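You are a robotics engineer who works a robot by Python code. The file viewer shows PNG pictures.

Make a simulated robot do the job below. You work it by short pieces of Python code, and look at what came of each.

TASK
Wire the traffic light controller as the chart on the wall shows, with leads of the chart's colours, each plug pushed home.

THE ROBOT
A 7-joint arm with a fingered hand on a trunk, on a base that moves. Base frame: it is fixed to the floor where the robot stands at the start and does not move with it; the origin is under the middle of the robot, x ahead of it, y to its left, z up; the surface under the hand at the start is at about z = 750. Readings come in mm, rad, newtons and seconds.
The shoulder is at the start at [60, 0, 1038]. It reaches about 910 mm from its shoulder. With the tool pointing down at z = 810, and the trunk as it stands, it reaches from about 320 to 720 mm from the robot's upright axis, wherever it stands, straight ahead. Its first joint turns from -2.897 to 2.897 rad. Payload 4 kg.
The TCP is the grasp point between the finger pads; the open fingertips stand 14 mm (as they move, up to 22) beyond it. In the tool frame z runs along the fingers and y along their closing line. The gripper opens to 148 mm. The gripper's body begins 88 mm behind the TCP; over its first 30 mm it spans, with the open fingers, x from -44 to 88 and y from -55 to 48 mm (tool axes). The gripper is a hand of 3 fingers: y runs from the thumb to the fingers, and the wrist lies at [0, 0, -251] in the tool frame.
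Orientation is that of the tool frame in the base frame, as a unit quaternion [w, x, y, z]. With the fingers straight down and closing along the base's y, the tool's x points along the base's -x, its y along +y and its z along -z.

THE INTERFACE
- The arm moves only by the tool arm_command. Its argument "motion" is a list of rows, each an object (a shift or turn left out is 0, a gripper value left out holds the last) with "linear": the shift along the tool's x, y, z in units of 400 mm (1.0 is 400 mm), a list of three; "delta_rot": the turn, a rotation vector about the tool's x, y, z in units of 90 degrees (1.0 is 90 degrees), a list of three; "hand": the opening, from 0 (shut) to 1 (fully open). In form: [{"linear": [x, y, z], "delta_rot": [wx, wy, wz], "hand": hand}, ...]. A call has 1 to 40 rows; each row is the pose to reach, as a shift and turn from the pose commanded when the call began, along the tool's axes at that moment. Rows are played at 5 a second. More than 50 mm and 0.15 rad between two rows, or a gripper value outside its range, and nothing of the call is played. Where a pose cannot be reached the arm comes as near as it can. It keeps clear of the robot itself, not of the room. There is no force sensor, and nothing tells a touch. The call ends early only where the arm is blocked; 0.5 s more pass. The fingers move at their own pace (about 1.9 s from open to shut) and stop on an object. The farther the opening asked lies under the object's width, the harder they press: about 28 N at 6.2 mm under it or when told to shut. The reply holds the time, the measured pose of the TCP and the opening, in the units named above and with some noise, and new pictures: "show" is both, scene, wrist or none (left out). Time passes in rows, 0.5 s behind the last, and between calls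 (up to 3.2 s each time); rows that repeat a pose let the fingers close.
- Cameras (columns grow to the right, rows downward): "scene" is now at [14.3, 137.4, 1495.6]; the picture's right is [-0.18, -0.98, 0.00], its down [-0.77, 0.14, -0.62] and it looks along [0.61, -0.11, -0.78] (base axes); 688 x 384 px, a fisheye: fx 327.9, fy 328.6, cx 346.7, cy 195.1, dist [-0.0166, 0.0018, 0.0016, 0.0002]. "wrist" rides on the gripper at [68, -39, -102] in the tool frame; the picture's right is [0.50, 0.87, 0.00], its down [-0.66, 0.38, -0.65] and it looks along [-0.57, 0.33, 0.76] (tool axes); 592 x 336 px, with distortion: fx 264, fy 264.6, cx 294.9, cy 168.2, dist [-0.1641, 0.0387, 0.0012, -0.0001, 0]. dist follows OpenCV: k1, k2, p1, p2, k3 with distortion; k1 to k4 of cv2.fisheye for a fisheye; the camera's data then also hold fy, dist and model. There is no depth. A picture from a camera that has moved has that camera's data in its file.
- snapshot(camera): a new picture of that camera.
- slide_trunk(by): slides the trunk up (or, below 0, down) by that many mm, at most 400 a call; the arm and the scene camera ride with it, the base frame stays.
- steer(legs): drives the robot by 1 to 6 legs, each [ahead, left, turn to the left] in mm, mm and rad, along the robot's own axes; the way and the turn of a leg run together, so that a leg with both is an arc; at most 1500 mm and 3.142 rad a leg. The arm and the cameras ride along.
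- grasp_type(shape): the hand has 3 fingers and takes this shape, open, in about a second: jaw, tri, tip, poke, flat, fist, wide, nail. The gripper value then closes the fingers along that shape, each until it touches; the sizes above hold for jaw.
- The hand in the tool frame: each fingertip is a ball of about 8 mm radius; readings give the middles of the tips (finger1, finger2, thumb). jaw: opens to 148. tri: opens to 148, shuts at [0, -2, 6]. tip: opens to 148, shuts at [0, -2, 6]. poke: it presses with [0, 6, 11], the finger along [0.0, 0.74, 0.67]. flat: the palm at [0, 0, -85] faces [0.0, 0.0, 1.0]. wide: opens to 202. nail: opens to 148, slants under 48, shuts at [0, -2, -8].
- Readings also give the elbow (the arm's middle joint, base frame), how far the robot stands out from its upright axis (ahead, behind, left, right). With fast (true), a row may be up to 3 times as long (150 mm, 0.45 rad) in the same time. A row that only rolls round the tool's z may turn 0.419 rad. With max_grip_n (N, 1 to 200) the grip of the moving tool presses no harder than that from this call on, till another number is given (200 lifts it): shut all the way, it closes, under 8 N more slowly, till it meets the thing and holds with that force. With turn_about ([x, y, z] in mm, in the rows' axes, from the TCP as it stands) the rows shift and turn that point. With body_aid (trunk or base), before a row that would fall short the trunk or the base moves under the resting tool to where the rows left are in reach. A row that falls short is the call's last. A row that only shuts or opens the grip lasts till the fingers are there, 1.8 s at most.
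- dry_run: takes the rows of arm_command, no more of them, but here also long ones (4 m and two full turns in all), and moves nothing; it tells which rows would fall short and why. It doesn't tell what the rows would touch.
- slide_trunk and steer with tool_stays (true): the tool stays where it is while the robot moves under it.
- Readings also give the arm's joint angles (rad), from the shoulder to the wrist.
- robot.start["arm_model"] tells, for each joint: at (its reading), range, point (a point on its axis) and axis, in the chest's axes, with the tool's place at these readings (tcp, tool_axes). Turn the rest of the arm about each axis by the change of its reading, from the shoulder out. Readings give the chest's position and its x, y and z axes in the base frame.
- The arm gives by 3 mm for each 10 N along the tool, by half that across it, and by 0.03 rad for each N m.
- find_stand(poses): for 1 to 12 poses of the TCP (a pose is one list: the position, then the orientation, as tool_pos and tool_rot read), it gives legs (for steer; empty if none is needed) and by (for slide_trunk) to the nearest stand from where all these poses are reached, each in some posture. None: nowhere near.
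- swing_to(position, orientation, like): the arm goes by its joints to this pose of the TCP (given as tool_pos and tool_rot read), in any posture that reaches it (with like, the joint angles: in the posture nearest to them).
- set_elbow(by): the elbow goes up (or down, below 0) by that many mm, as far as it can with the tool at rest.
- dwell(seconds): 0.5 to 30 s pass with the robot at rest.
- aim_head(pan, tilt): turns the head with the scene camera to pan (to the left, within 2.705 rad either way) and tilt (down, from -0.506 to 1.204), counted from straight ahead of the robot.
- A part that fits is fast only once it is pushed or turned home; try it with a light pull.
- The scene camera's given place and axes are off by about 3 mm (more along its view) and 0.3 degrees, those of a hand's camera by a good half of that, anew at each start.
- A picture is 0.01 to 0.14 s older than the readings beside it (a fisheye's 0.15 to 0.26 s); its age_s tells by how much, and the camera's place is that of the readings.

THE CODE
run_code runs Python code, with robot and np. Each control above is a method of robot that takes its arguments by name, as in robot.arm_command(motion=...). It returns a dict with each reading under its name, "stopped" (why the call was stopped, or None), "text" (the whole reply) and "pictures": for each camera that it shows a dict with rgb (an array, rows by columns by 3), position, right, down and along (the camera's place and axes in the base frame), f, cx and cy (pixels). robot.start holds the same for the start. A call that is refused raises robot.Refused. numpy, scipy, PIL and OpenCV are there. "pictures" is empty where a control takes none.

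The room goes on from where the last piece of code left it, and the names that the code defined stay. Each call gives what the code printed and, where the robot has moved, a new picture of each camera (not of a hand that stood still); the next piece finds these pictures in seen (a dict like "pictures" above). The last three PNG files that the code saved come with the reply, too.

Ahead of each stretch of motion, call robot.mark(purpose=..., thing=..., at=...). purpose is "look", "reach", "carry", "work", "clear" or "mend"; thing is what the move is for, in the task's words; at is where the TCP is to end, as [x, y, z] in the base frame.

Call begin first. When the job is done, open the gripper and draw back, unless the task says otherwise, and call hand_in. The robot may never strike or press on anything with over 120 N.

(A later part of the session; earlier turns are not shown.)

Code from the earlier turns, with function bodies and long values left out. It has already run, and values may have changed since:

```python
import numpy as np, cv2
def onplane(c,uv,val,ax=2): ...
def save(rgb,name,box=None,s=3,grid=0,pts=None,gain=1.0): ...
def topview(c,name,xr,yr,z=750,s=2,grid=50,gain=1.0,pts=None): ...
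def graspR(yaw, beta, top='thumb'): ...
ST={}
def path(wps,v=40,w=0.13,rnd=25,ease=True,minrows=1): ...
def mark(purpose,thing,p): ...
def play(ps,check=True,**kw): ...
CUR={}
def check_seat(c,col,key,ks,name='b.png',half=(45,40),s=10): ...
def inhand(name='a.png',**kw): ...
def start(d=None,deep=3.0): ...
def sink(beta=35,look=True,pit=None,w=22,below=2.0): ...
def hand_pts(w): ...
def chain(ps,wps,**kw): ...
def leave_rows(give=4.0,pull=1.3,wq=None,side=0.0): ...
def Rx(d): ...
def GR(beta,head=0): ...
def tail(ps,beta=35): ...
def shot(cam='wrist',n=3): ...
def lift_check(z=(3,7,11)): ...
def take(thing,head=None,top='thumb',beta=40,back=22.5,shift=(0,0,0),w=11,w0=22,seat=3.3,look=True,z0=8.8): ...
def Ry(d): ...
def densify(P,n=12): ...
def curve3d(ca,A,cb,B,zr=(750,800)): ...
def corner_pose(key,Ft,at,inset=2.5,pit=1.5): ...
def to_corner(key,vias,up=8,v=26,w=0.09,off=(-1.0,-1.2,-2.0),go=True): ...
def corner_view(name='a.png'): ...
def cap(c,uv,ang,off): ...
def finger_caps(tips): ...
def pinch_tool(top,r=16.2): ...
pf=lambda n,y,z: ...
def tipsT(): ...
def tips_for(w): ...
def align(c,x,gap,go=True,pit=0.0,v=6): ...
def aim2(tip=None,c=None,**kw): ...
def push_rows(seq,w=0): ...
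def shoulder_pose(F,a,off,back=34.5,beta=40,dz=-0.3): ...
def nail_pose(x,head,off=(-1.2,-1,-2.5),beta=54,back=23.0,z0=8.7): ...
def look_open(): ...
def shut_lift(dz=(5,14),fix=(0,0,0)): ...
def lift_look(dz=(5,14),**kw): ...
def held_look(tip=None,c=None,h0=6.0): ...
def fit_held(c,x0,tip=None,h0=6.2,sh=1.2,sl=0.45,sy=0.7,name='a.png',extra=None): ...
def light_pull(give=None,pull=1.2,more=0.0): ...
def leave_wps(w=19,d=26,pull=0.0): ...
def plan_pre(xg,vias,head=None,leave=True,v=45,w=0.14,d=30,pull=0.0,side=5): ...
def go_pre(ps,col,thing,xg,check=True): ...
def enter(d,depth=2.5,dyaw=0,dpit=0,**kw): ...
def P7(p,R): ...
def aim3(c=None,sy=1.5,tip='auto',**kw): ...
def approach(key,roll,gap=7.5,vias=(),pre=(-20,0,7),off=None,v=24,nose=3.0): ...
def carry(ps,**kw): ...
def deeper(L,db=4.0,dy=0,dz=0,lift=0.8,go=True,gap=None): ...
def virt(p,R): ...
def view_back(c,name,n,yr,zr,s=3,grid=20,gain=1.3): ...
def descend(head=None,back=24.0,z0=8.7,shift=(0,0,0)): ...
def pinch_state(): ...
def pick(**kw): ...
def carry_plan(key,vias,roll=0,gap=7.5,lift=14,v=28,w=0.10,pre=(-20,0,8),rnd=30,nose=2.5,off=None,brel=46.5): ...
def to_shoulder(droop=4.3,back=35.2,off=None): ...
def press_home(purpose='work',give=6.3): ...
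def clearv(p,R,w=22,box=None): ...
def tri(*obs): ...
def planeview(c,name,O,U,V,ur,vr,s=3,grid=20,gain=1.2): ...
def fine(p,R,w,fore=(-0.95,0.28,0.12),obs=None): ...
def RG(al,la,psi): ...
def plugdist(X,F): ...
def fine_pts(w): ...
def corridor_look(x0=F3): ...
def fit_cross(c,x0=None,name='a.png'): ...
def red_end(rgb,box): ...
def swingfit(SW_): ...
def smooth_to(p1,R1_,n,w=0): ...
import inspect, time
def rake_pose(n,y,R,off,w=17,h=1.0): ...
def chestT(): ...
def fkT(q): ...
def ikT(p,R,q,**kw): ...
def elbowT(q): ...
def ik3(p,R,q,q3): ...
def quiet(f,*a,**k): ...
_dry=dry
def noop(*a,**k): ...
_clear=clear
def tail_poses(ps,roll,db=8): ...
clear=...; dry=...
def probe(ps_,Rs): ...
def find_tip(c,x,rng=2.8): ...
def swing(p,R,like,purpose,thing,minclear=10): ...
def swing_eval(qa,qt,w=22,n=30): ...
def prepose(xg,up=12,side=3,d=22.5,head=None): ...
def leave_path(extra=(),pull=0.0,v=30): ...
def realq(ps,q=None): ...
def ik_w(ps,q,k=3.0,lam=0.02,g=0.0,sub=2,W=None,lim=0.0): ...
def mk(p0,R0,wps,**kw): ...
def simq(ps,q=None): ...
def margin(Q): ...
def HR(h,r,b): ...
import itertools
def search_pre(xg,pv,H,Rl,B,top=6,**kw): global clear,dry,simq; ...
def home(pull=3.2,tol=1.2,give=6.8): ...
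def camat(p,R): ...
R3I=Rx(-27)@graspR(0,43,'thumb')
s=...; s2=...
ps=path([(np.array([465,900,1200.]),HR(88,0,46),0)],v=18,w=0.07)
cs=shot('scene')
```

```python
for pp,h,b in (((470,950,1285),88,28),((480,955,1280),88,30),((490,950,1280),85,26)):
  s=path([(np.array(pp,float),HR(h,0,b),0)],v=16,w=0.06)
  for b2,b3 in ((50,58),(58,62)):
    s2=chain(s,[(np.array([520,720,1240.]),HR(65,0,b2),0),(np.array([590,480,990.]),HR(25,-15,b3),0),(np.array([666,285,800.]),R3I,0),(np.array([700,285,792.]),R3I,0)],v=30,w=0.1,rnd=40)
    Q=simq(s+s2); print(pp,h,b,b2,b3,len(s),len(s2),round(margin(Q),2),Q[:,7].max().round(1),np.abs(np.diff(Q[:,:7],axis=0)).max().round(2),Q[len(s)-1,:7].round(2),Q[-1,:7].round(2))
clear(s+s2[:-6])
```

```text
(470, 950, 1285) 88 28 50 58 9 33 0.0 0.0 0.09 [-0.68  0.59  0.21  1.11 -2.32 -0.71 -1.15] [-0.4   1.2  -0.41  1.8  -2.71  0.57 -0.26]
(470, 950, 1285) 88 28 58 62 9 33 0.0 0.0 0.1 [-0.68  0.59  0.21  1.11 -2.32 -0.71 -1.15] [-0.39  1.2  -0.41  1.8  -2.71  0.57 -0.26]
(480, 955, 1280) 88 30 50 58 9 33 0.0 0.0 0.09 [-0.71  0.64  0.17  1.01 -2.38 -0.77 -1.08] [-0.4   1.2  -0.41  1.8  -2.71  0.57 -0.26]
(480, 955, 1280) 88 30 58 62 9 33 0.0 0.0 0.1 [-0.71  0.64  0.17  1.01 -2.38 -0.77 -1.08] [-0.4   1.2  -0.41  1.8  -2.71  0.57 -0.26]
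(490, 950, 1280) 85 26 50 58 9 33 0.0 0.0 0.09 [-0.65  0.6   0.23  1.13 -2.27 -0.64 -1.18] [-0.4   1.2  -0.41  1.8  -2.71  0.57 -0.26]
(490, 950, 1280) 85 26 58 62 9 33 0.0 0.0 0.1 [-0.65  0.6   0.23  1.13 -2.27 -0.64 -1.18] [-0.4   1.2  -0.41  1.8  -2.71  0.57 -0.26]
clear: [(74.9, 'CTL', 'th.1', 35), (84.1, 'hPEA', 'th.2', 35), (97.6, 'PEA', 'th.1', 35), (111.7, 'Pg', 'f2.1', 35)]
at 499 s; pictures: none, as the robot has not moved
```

```python
ps=path([(np.array([485,953,1280.]),HR(87,0,29),0)],v=14,w=0.06)
mark('work','red lead out of the green loop',ps[-1][0]); play(ps)
cs=shot('scene'); topview(cs,'t.png',(270,760),(200,900),z=754,s=2)
```

```text
t=501.2 rows=10 p=[ 485.22  953.5  1280.1 ] err=[0.22 0.5  0.1 ] rot=[ 0.09 -0.05  0.05] w=8.2 tips=[[12.1, 6.9, -8.2], [-11.7, 6.8, -9.1], [0.1, -9.8, -8.8]] q=[-0.702, 0.628, 0.178, 1.047, -2.34, -0.731, -1.107]
at 502 s; pictures: scene, wrist, t.png
```

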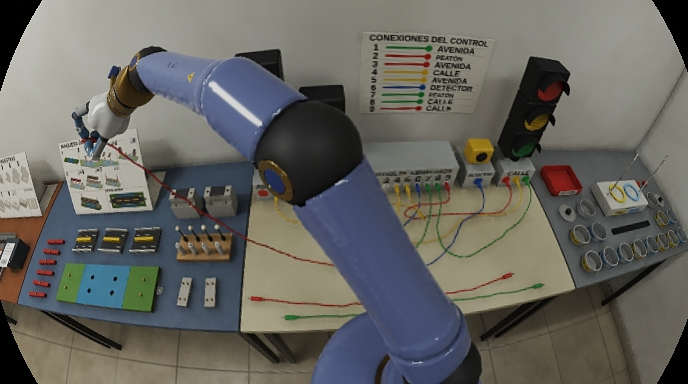

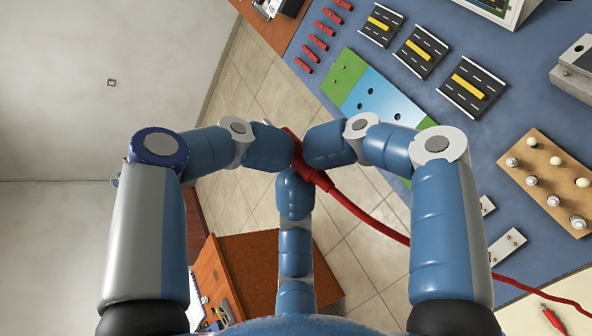

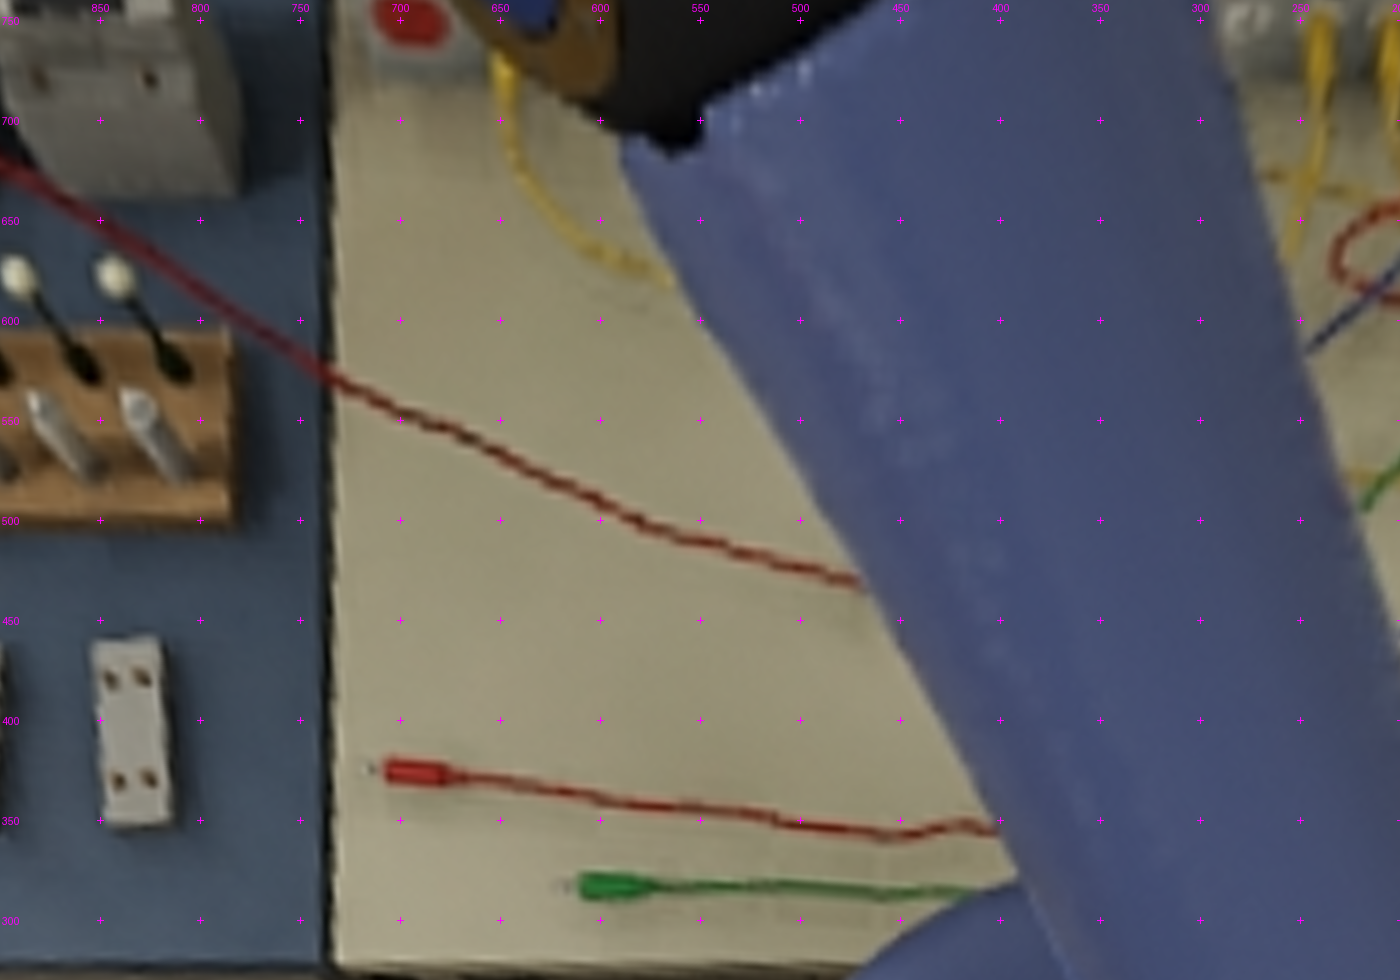

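```python
cs=shot('scene',n=10); save(cs['rgb'],'s.png',box=(90,130,360,290),s=5,gain=1.2,grid=10)
I=cs['rgb']; red=I[...,0]-0.5*(I[...,1]+I[...,2])
pts=[]; v=None
guide={115:148,135:162,160:184,200:211,245:237,290:255,335:265}
us=sorted(guide)
for u in range(112,338,6):
    v0=np.interp(u,us,[guide[k] for k in us]); vv=np.arange(int(v0)-5,int(v0)+6); w=np.clip(red[vv,u]-np.median(red[vv,u])-4,0,None)
    if w.sum()>5: pts.append((u,(w*vv).sum()/w.sum()))
for nb in (450,470):
    P=[]
    for u,v in pts:
        n=470
        for _ in range(4):
            X=onplane(cs,(u,v),n,ax=0); X=np.ravel(X); n=np.interp(X[1],[450,930],[nb,484])
        P.append(X)
    P=np.array(P); print(nb,P[::3].round(0).tolist(),P[-1].round(0)); tail=ST['p']+[-1,-24,-10]
    Ps=np.vstack([tail,P[::3],P[-1]]); print('length',np.linalg.norm(np.diff(Ps,axis=0),axis=1).sum())
```

```text
450 [[482.0, 897.0, 1252.0], [480.0, 871.0, 1210.0], [478.0, 841.0, 1174.0], [476.0, 817.0, 1126.0], [474.0, 788.0, 1085.0], [472.0, 762.0, 1033.0], [470.0, 730.0, 994.0], [467.0, 697.0, 947.0], [465.0, 661.0, 904.0], [462.0, 620.0, 873.0], [459.0, 578.0, 836.0], [456.0, 532.0, 813.0], [452.0, 484.0, 793.0]] [451. 468. 771.]
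length 698.2678734383087
470 [[483.0, 898.0, 1251.0], [482.0, 873.0, 1208.0], [482.0, 844.0, 1171.0], [481.0, 821.0, 1121.0], [480.0, 793.0, 1078.0], [479.0, 767.0, 1023.0], [478.0, 735.0, 981.0], [477.0, 702.0, 931.0], [476.0, 666.0, 885.0], [475.0, 624.0, 850.0], [474.0, 581.0, 808.0], [472.0, 534.0, 781.0], [471.0, 485.0, 756.0]] [471. 468. 731.]
length 725.8390614164102
at 502 s; pictures: s.png
```

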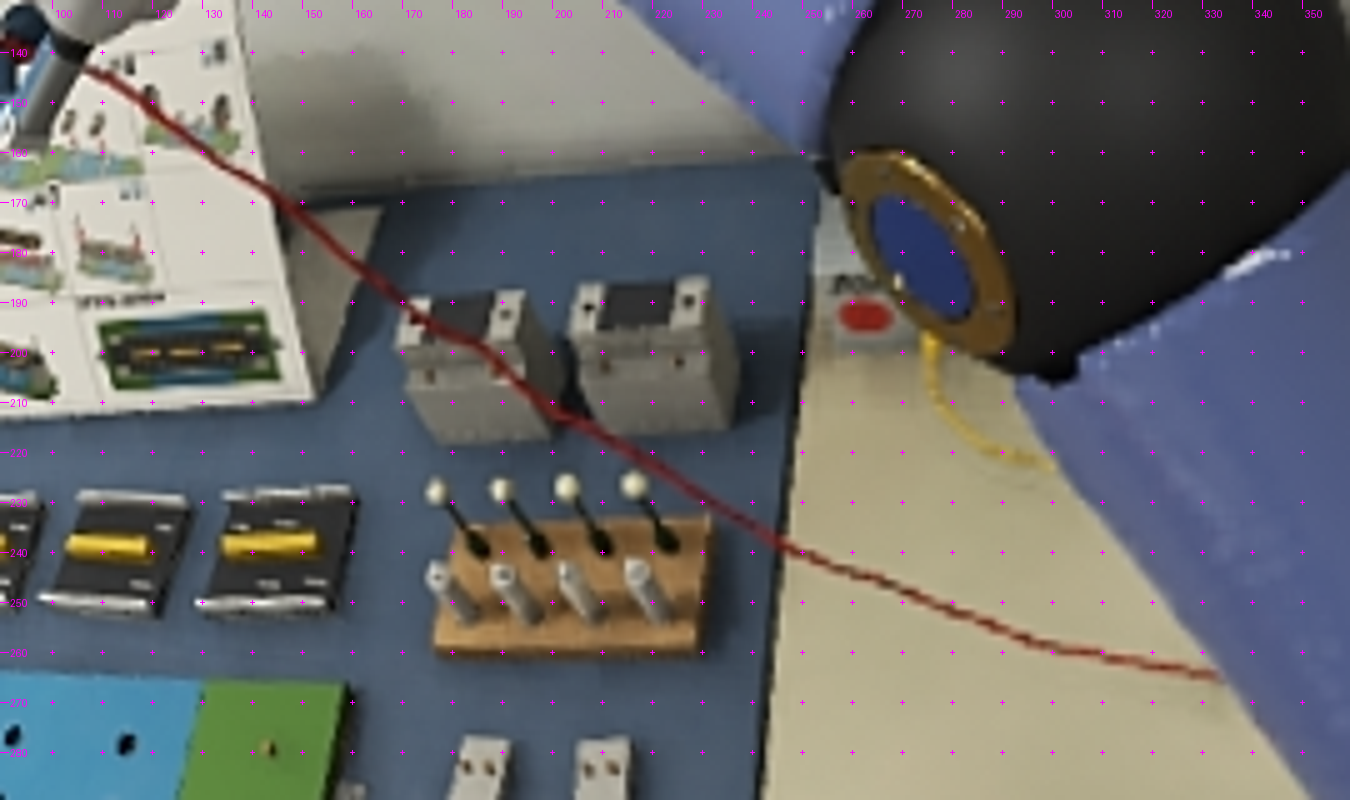

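```python
ps=path([(np.array([492,953,1357.]),HR(87,0,21),0)],v=13,w=0.06); print(simq(ps)[-1])
mark('work','red lead out of the green loop',ps[-1][0]); play(ps)
cs=shot('scene'); topview(cs,'t.png',(270,760),(200,900),z=754,s=2)
```

```text
[-0.66  0.62  0.21  0.92 -2.28 -0.77 -1.1   0.  ]
t=503.5 rows=8 p=[ 493.28  953.58 1356.7 ] err=[ 1.28  0.58 -0.3 ] rot=[-0.07  0.25 -0.06] w=8.2 tips=[[12.1, 6.9, -8.2], [-11.7, 6.8, -9.1], [0.1, -9.8, -8.8]] q=[-0.674, 0.623, 0.195, 0.911, -2.279, -0.773, -1.087]
at 505 s; pictures: scene, wrist, t.png
```

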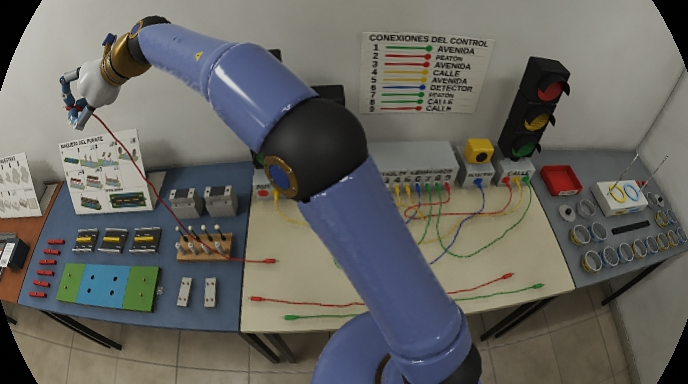

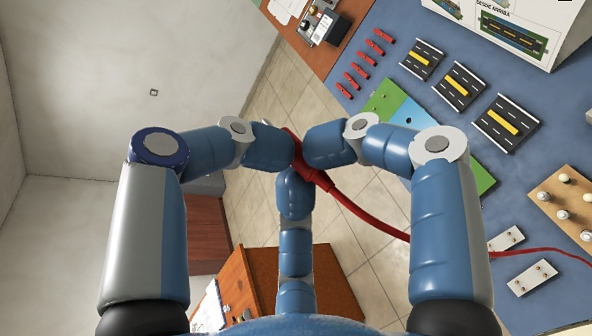

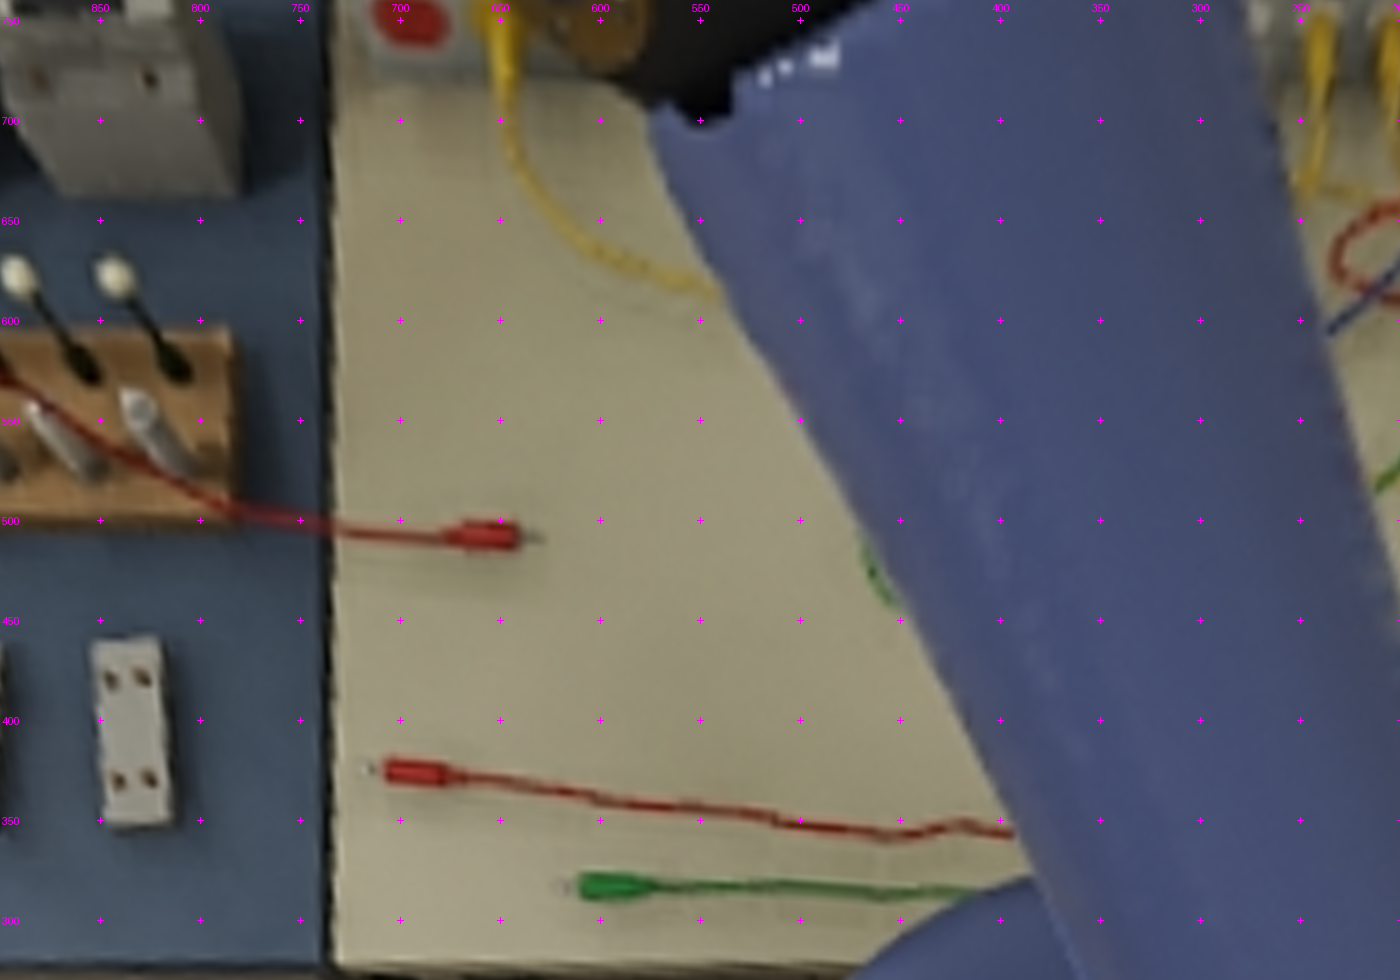

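```python
x=held_look(); CUR['ks']=['s3']
def search_carry(key,make,grid,roll,top=6,db=6,**kw):
    global dry,clear,simq
    _s=simq; res=[]
    for g in itertools.product(*grid):
        dry=noop; clear=noop; simq=lambda ps,q=None:np.zeros((1,8))
        try: ps=quiet(carry_plan,key,make(*g),roll=roll,**kw)
        finally: dry=_dry; clear=_clear; simq=_s
        Q=simq(ps+tail_poses(ps,roll,db)); tr=np.abs(np.diff(Q[:len(ps),:7],axis=0)).max(1)
        res.append((round(float(min(margin(Q[3:len(ps)]),0.25)+min(margin(Q[len(ps):]),0.2)-0.02*tr.sum()-0.3*tr.max()-Q[:,7].max()*0.1),3),g,len(ps),round(margin(Q[3:len(ps)]),2),round(margin(Q[len(ps):]),2),round(float(tr.max()),2),Q[len(ps)-1,:7].round(2).tolist()))
    res.sort(key=lambda t:-t[0])
    for r in res[:top]: print(r)
    return res
mkv=lambda h1,b1,h2,b2,b3:[((410,750,1340),h1,0,b1),((400,570,1225),h2,-5,b2),((475,380,1030),10,-18,b3),((615,295,865),2,-25,50)]
off3=np.array([0,0,-0.8])
res=search_carry('s3',mkv,((50,70),(25,38),(20,40),(35,50),(48,60)),-27,v=30,lift=np.array([-8,-15,0.]),rnd=50,brel=46,off=off3)
```

```text
cam pose - cmd [-1.   -0.21 -1.13] [-0.23  0.15  0.04]
plug [ 491.16  963.73 1361.98   86.66   31.16   -0.08] sd [0.35 0.45 0.45 0.69 0.96 0.11] n [41, 4, 11, 10] rms 0.67
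held: back 23.2 lat 0.7 up -3.1 yaw -0.3 pitch -1.6 tip in tool [ -0.36 -20.75  16.52]
(-0.366, (50, 38, 40, 35, 60), 38, 0.0, 0.12, 1.18, [-0.33, 1.16, -0.32, 1.84, -2.67, 0.63, -0.37])
(-0.395, (50, 38, 20, 50, 60), 38, 0.0, 0.07, 1.14, [-0.49, 1.23, -0.5, 1.84, -2.77, 0.56, -0.1])
(-0.396, (50, 38, 20, 35, 60), 38, 0.01, 0.07, 1.15, [-0.48, 1.22, -0.5, 1.84, -2.77, 0.56, -0.11])
(-0.406, (50, 38, 40, 50, 60), 38, 0.0, 0.07, 1.17, [-0.48, 1.22, -0.49, 1.84, -2.76, 0.56, -0.12])
(-0.588, (70, 38, 40, 50, 60), 38, 0.0, 0.0, 0.27, [2.59, -1.26, 2.56, 1.84, -2.83, 0.53, 0.03])
(-0.591, (70, 38, 20, 50, 60), 40, 0.0, 0.0, 0.27, [2.59, -1.26, 2.56, 1.84, -2.83, 0.53, 0.03])
at 505 s; pictures: a.png
```

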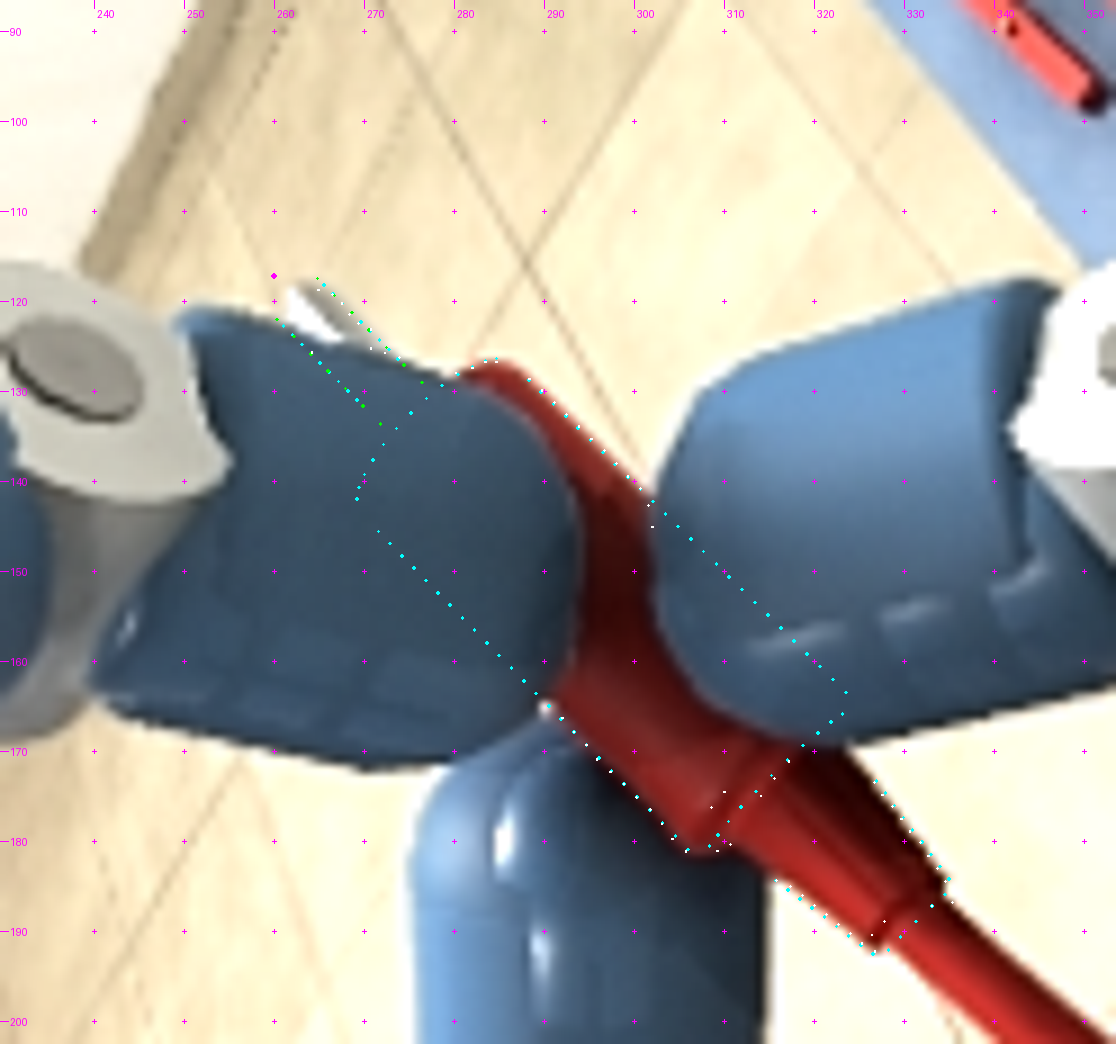

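```python
rng=np.random.default_rng(0)
def mkv(g):
    z1,h1,b1,z2,h2,b2,r2,h3,b3,r3=g
    return [((425,790,z1),h1,0,b1),((410,640,z2),h2,r2,b2),((470,440,z2-135),h3,r3,b3),((615,300,860),3,-25,52)]
def ev_carry(key,vias,roll,db=6,**kw):
    global dry,clear,simq
    _s=simq; dry=noop; clear=noop; simq=lambda ps,q=None:np.zeros((1,8))
    try: ps=quiet(carry_plan,key,vias,roll=roll,**kw)
    finally: dry=_dry; clear=_clear; simq=_s
    Q=simq(ps+tail_poses(ps,roll,db)); tr=np.abs(np.diff(Q[:len(ps),:7],axis=0)).max(1)
    return (round(float(min(margin(Q[3:len(ps)]),0.2)+min(margin(Q[len(ps):]),0.2)-0.02*tr.sum()-0.5*tr.max()-Q[:,7].max()*0.1-0.003*len(ps)),3),len(ps),round(margin(Q[3:len(ps)]),2),round(margin(Q[len(ps):]),2),round(float(tr.max()),2),Q[len(ps)-1,:7].round(2).tolist())
KW=dict(v=30,lift=np.array([-8,-15,-3.]),rnd=50,brel=46,off=off3)
lo=np.array([1220,20,25,1040,-10,35,-20,-15,45,-27]); hi=np.array([1300,80,50,1150,60,65,10,35,70,0])
t0=time.time(); R_=[]
while time.time()-t0<45:
    g=lo+(hi-lo)*rng.random(10) if len(R_)<50 else np.clip(sorted(R_,key=lambda t:-t[0][0])[rng.integers(4)][1]+(hi-lo)*0.12*rng.standard_normal(10),lo,hi)
    R_.append((ev_carry('s3',mkv(g),-27,**KW),g))
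R_.sort(key=lambda t:-t[0][0]); print(len(R_))
for r,g in R_[:6]: print(r,g.round(0))
```

```text
84
(0.002, 37, 0.1, 0.15, 0.16, [-0.05, 1.12, 0.01, 1.84, -2.58, 0.76, -0.74]) [1261.   77.   35. 1040.   60.   55.    1.   27.   69.  -16.]
(-0.008, 37, 0.11, 0.13, 0.16, [-0.29, 1.15, -0.27, 1.84, -2.65, 0.65, -0.43]) [1257.   77.   35. 1046.   60.   59.   -1.   27.   69.  -13.]
(-0.014, 38, 0.25, 0.14, 0.3, [-0.18, 1.13, -0.14, 1.84, -2.61, 0.7, -0.58]) [1221.   42.   27. 1112.    9.   56.    8.   -9.   67.  -25.]
(-0.019, 40, 0.24, 0.14, 0.3, [-0.2, 1.14, -0.17, 1.84, -2.61, 0.69, -0.55]) [1220.   37.   26. 1112.   -1.   55.    3.  -12.   63.  -27.]
(-0.044, 39, 0.29, 0.14, 0.34, [0.11, 1.14, 0.2, 1.84, -2.57, 0.85, -0.92]) [1223.   47.   28. 1122.   -2.   55.    9.   -9.   66.  -27.]
(-0.067, 36, 0.04, 0.13, 0.16, [-0.27, 1.15, -0.25, 1.84, -2.64, 0.66, -0.46]) [1252.   80.   34. 1057.   60.   58.   -5.   35.   70.  -10.]
at 505 s; pictures: none, as the robot has not moved
```

```python
def mkv(g):
    h1,b1,h2,b2,h3,b3,h4,b4,r4=g
    return [((435,800,1325),h1,0,b1),((415,655,1235),h2,0,b2),((425,510,1110),h3,r4*0.3,b3),((495,380,975),h4,r4,b4),((615,300,860),-3,-25,48)]
def ev_carry2(key,vias,roll,db=6,**kw):
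    global dry,clear,simq
    _s=simq; dry=noop; clear=noop; simq=lambda ps,q=None:np.zeros((1,8))
    try: ps=quiet(carry_plan,key,vias,roll=roll,**kw)
    finally: dry=_dry; clear=_clear; simq=_s
    Q=ik_w(ps+tail_poses(ps,roll,db),ST['rd']['joint angles'],k=1,lam=0.003,sub=1); tr=np.abs(np.diff(Q[:len(ps),:7],axis=0)).max(1)
    return (round(float(min(margin(Q[3:len(ps)]),0.2)+min(margin(Q[len(ps):]),0.2)-0.02*tr.sum()-0.5*tr.max()-Q[:,7].max()*0.1-0.003*len(ps)),3),len(ps),round(margin(Q[3:len(ps)]),2),round(margin(Q[len(ps):]),2),round(float(tr.max()),2),Q[len(ps)-1,:7].round(2).tolist())
KW=dict(v=30,w=0.125,lift=np.array([-6,-15,-2.]),rnd=50,brel=46,off=off3)
lo=np.array([10,20,-50,25,-70,30,-45,35,-27]); hi=np.array([60,50,10,60,-10,65,0,70,0])
t0=time.time(); R_=[]
while time.time()-t0<48:
    g=lo+(hi-lo)*rng.random(9) if len(R_)<50 else np.clip(sorted(R_,key=lambda t:-t[0][0])[rng.integers(4)][1]+(hi-lo)*0.12*rng.standard_normal(9),lo,hi)
    R_.append((ev_carry2('s3',mkv(g),-27,**KW),g))
R_.sort(key=lambda t:-t[0][0]); print(len(R_))
for r,g in R_[:6]: print(r,g.round(0))
```

```text
144
(-0.259, 40, 0.13, 0.14, 0.56, [-0.22, 1.14, -0.19, 1.84, -2.62, 0.68, -0.53]) [ 50.  44.   9.  25. -43.  60.   0.  70.  -2.]
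(-0.314, 46, 0.04, 0.14, 0.45, [-0.23, 1.14, -0.2, 1.84, -2.62, 0.68, -0.52]) [ 45.  50.  -4.  29. -65.  61.  -1.  70.   0.]
(-0.32, 42, 0.02, 0.13, 0.45, [-0.26, 1.15, -0.24, 1.84, -2.63, 0.66, -0.47]) [ 45.  50.   7.  28. -52.  60.  -1.  70.   0.]
(-0.332, 43, 0.02, 0.13, 0.45, [-0.25, 1.14, -0.22, 1.84, -2.63, 0.67, -0.49]) [ 44.  50.   9.  25. -54.  62.  -1.  69.   0.]
(-0.332, 45, 0.03, 0.13, 0.45, [-0.28, 1.15, -0.26, 1.84, -2.64, 0.65, -0.44]) [ 52.  50.   3.  25. -58.  62.   0.  68.  -3.]
(-0.335, 43, 0.01, 0.14, 0.45, [-0.22, 1.14, -0.19, 1.84, -2.62, 0.68, -0.53]) [ 49.  50.   7.  29. -56.  61.   0.  70.   0.]
at 505 s; pictures: none, as the robot has not moved
```

```python
def mkv(g):
    y1,z1,h1,b1,y2,z2,h2,b2,h3,b3,r3=g
    return [((430,y1,z1),h1,0,b1),((425,y2,z2),h2,0,b2),((485,420,z2-135),h3,r3,b3),((615,300,858),3,-25,52)]
KW=dict(v=28,w=0.10,lift=np.array([-10,-15,-2.]),rnd=50,brel=46,off=off3)
lo=np.array([740,1240,55,25,540,1020,30,45,10,55,-27]); hi=np.array([800,1300,85,50,620,1090,70,68,40,72,-5])
t0=time.time(); R_=[]
def sc(t): return -(t[0][0]+0.0004*((t[1][1]-t[1][0])+(t[1][5]-t[1][4])))
g0=np.array([780,1261,77,35,610,1040,60,55,27,69,-16.])
while time.time()-t0<48:
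    base=g0 if len(R_)<12 else sorted(R_,key=sc)[rng.integers(3)][1]
    g=np.clip(base+(hi-lo)*0.15*rng.standard_normal(11),lo,hi)
    R_.append((ev_carry2('s3',mkv(g),-27,**KW),g))
R_.sort(key=sc); print(len(R_))
for r,g in R_[:6]: print(r,g.round(0))
```

```text
220
(0.113, 38, 0.2, 0.15, 0.12, [-0.11, 1.13, -0.07, 1.84, -2.59, 0.73, -0.66]) [ 751. 1240.   84.   45.  567. 1083.   70.   60.   31.   72.   -5.]
(0.101, 38, 0.18, 0.14, 0.11, [-0.15, 1.13, -0.1, 1.84, -2.6, 0.71, -0.62]) [ 747. 1253.   80.   48.  557. 1081.   70.   63.   37.   72.  -10.]
(0.117, 38, 0.2, 0.15, 0.12, [-0.08, 1.12, -0.03, 1.84, -2.58, 0.75, -0.7]) [ 757. 1240.   79.   48.  578. 1070.   70.   64.   32.   72.   -7.]
(0.106, 38, 0.19, 0.14, 0.11, [-0.13, 1.13, -0.08, 1.84, -2.59, 0.72, -0.65]) [ 758. 1240.   85.   44.  570. 1090.   65.   60.   30.   70.   -5.]
(0.111, 38, 0.2, 0.15, 0.13, [-0.1, 1.12, -0.05, 1.84, -2.59, 0.74, -0.68]) [ 752. 1243.   78.   42.  576. 1074.   67.   63.   31.   72.   -5.]
(0.112, 38, 0.2, 0.15, 0.12, [-0.05, 1.12, 0.01, 1.84, -2.58, 0.76, -0.74]) [ 755. 1246.   81.   44.  565. 1059.   66.   67.   32.   72.   -5.]
at 505 s; pictures: none, as the robot has not moved
```

```python
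ps=carry_plan('s3',mkv(R_[0][1]),roll=-27,**KW); psR=ps
k=[i for i,(p,R,w) in enumerate(ps) if p[1]<400][0]; print(k,ps[k][0])
mark('carry','red lead to socket 3',CUR['pI']); play(ps[:k+1])
x=held_look()
cs=shot('scene'); topview(cs,'t.png',(270,760),(200,900),z=754,s=2)
```

```text
pI [686.65 285.59 791.37]
clear: [(14.1, 's4', 'f1.0', 37), (17.0, 'CTL', 'th.1', 37), (17.4, 'table', 'f2.1', 37), (38.8, 's5', 'f1.1', 37)]
38 rows; every row is in reach
fingertips at the last pose, as now bent (base frame): [[730.0, 27.0, 797.0], [736.0, 46.0, 787.0], [745.0, 38.0, 803.0]]
q range [-0.65  0.01 -0.19  0.97 -2.6  -0.81 -1.32  0.  ] [-0.12  1.13  0.22  2.36 -2.24  0.74 -0.64  0.  ] end [-0.12  1.13 -0.07  1.84 -2.59  0.73 -0.65  0.  ]
27 [518.55 389.03 924.67]
t=510.9 rows=28 p=[518.   389.88 926.6 ] err=[-0.55  0.85  1.93] rot=[0.17 0.18 0.3 ] w=8.2 tips=[[12.1, 6.9, -8.2], [-11.7, 6.8, -9.1], [0.1, -9.8, -8.8]] q=[-0.311, 0.407, -0.164, 2.344, -2.489, 0.026, -0.934]
cam pose - cmd [-2.28  0.6   2.47] [0.08 0.16 0.33]
plug [527.48 394.81 921.87  22.1  -17.22   0.04] sd [0.25 0.21 0.66 0.41 1.02 0.11] n [40, 4, 12, 10] rms 0.61
held: back 24.1 lat 0.9 up -3.6 yaw 0.6 pitch -3.3 tip in tool [ -1.12 -20.35  18.28]
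at 513 s; pictures: scene, wrist, a.png, t.png
```

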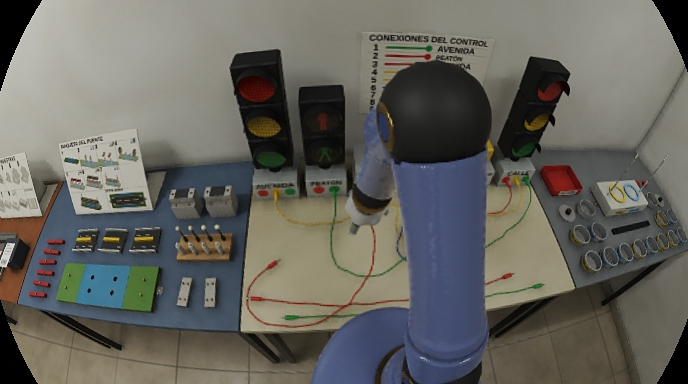

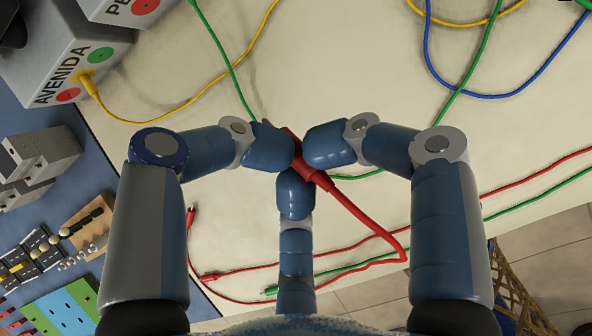

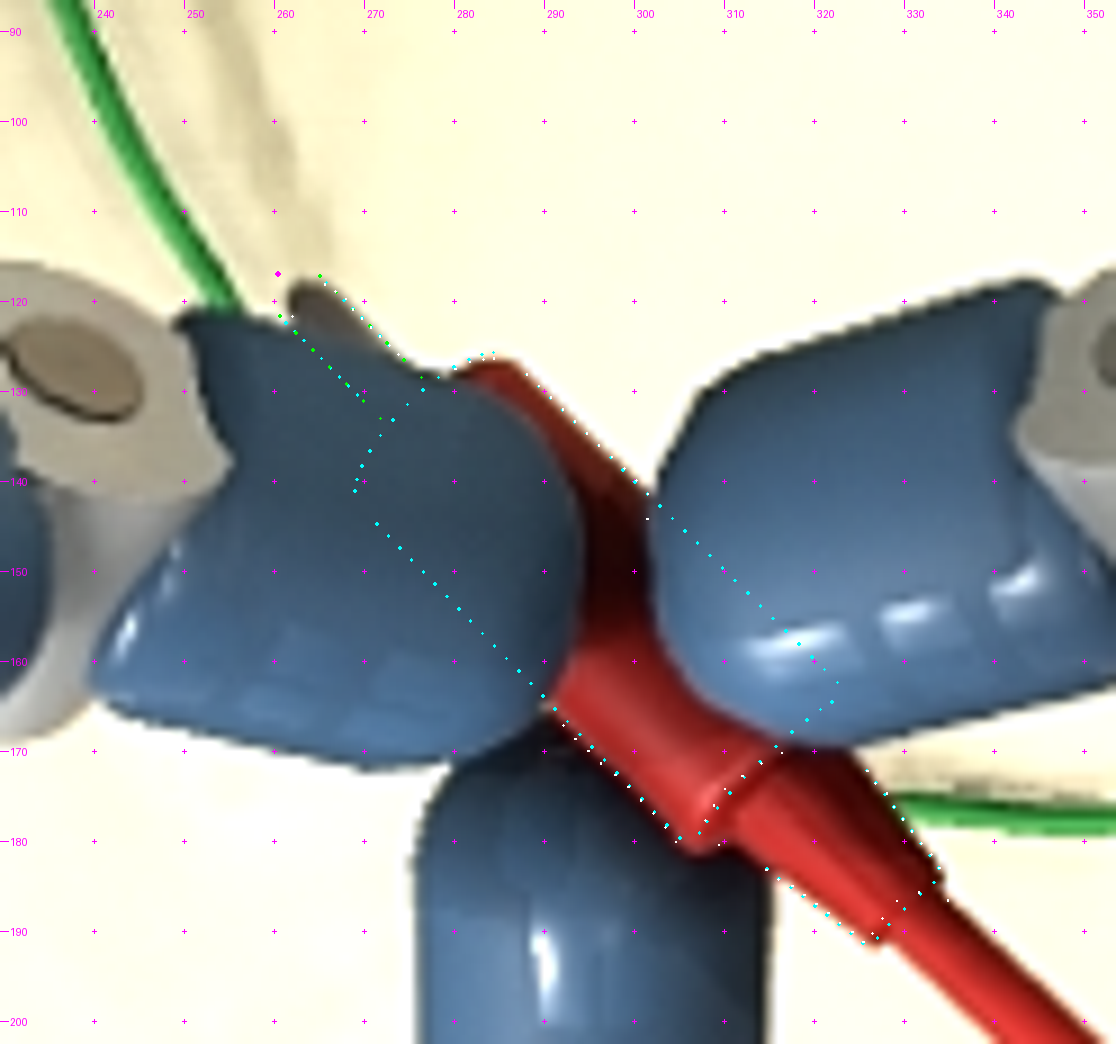

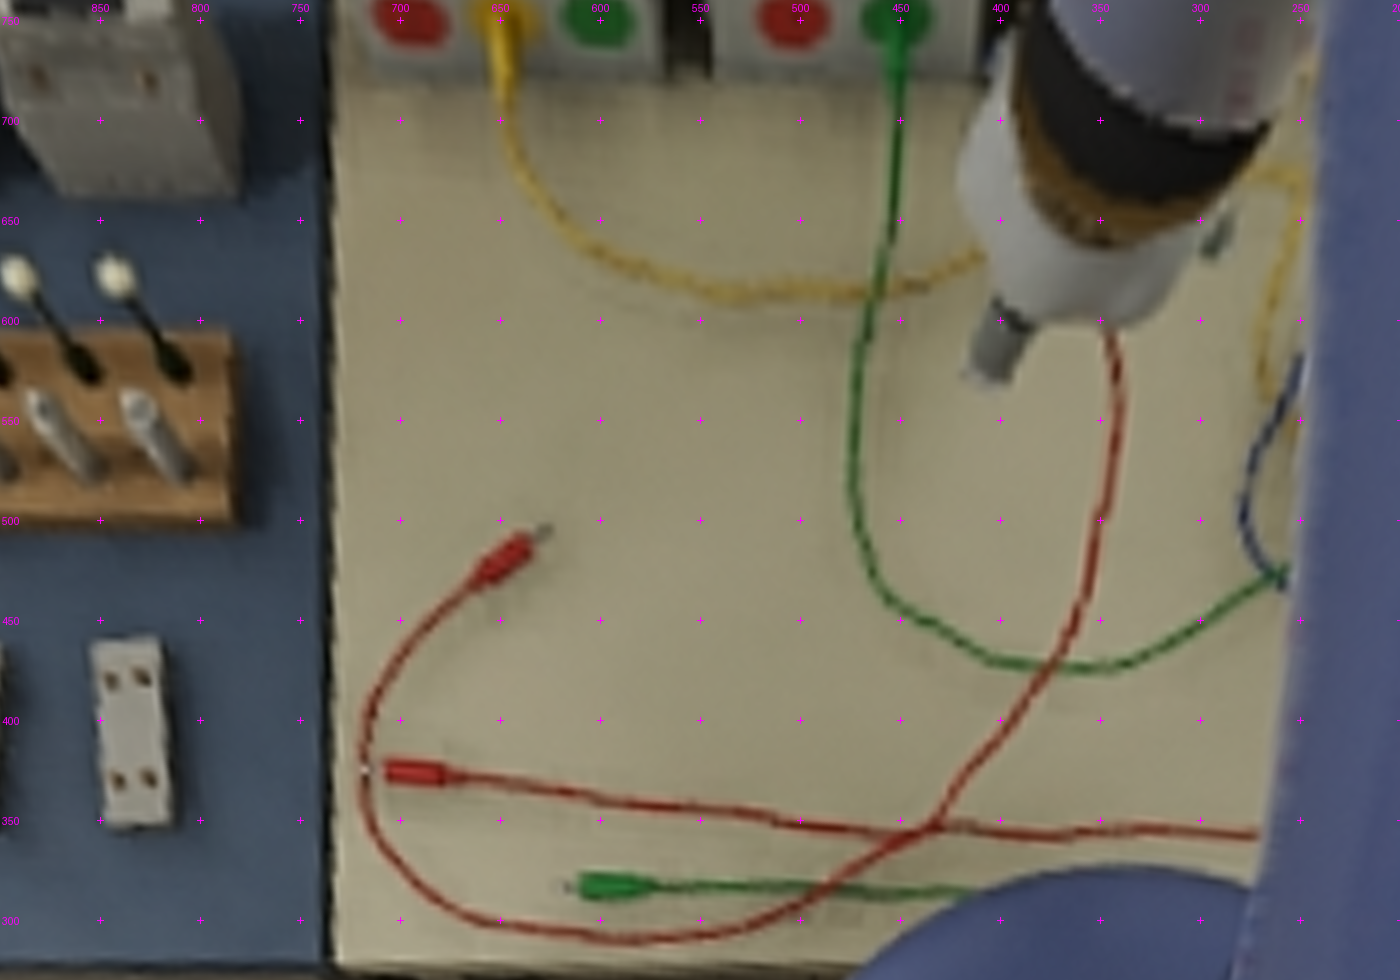

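```python
c=shot(n=8); save(c['rgb'],'w.png',box=(180,195,300,320),s=9,gain=1.1)
cs=shot('scene',n=12); save(cs['rgb'],'s.png',box=(235,250,375,340),s=9,gain=1.2)
```

```text
cam pose - cmd [-2.28  0.6   2.47] [0.08 0.17 0.33]
at 513 s; pictures: w.png, s.png
```

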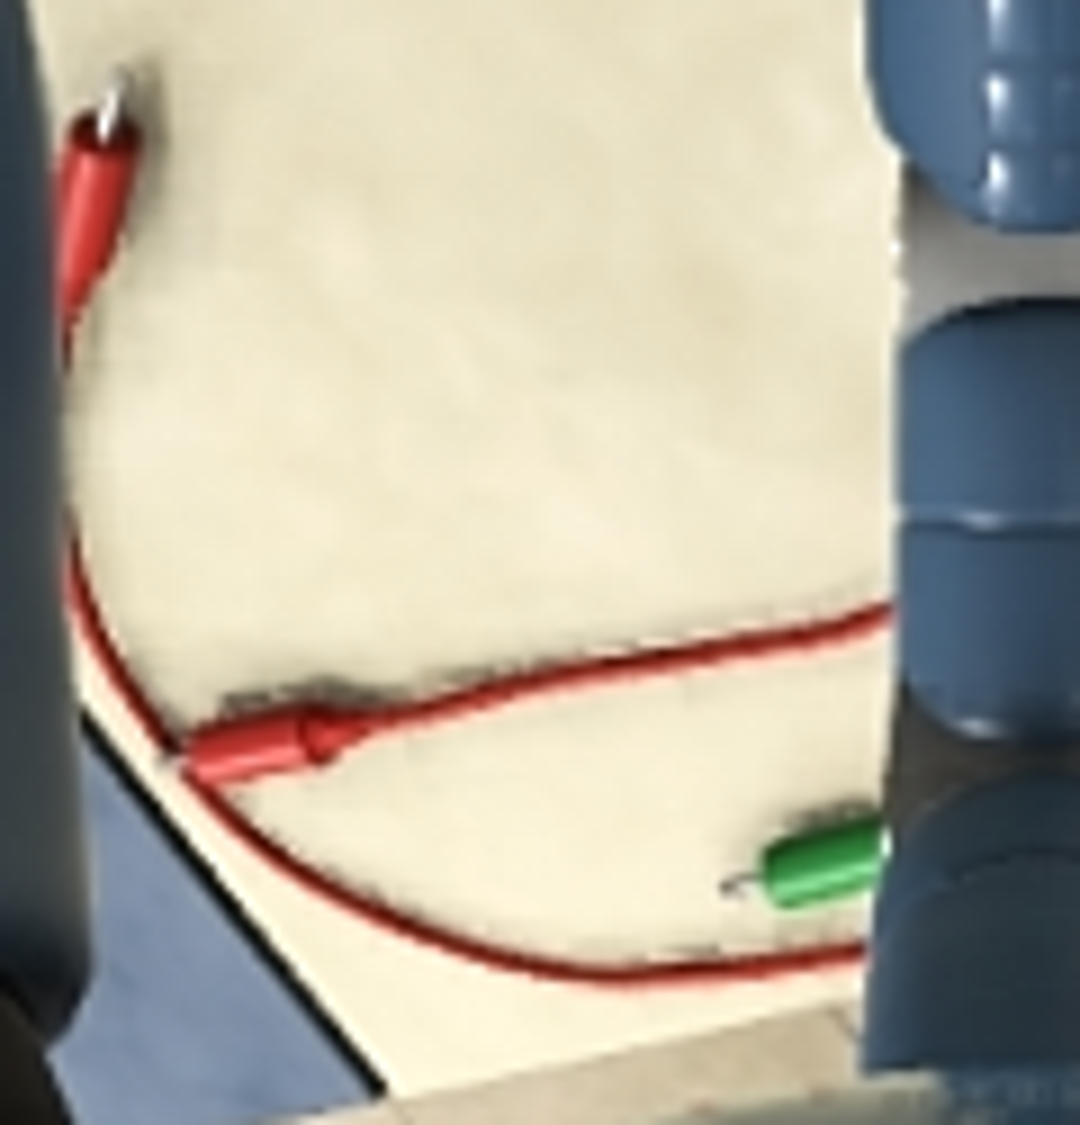

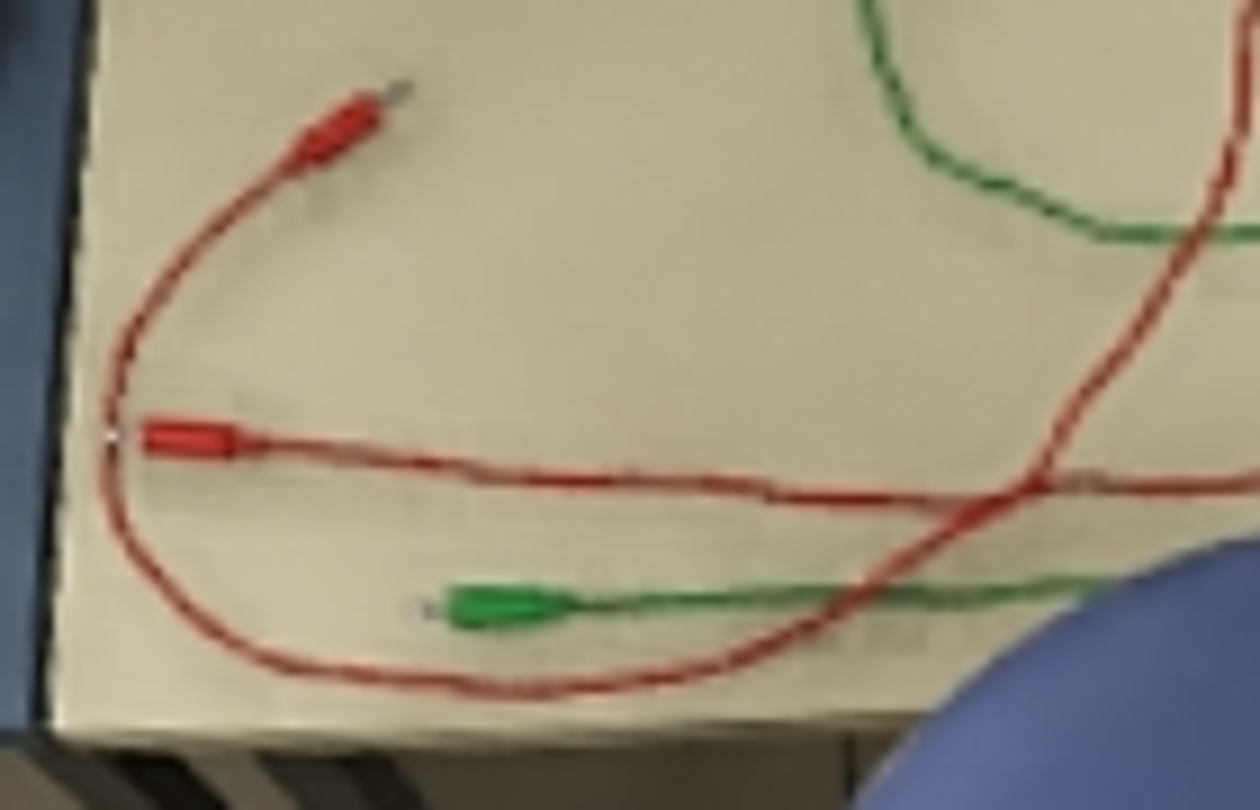

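```python
ps=[(0.5*(psR[k][0]+psR[k+1][0]),psR[k][1],0)]+psR[k+1:]
d=carry(ps)
cs=shot('scene'); topview(cs,'t.png',(270,760),(200,900),z=754,s=2)
```

```text
t=516.1 rows=11 p=[686.66 283.29 792.8 ] err=[ 0.   -2.3   1.43] rot=[-0.02  0.05 -0.17] w=8.6 tips=[[12.1, 6.9, -8.2], [-11.7, 6.8, -9.1], [0.1, -9.8, -8.8]] q=[-0.087, 1.121, -0.033, 1.847, -2.576, 0.745, -0.702]
cam pose - cmd [-0.37 -1.72  0.18] [-0.06  0.16 -0.18]
plug [699.94 284.88 791.32   3.58   4.95  -0.1 ] sd [0.24 0.09 0.63 0.2  1.32 0.11] n [40, 4, 12, 11] rms 0.55
held: back 24.4 lat 0.7 up -3.3 yaw 1.0 pitch -4.2 tip in tool [ -1.28 -20.31  18.73]
tip edge at -0.8 strength 121 others []
sockets shift [-1.05 -0.83 -1.06 -0.  ] sd [0.37 0.09 0.54 0.05] [('s3', 46)] expected [-0.18  0.29 -0.63]
plug [699.89 284.95 790.53   3.74   3.17  -0.07] sd [0.24 0.09 0.51 0.17 0.76 0.11] n [40, 4, 12, 10] rms 0.58
held: back 24.4 lat 0.7 up -3.4 yaw 2.0 pitch -5.7 tip in tool [ -1.93 -19.54  19.44]
hole - pin tip [ 6.58 -1.95 -2.26] plug yaw,pitch [3.74 3.17]
at 516 s; pictures: scene, wrist, a.png, t.png
```

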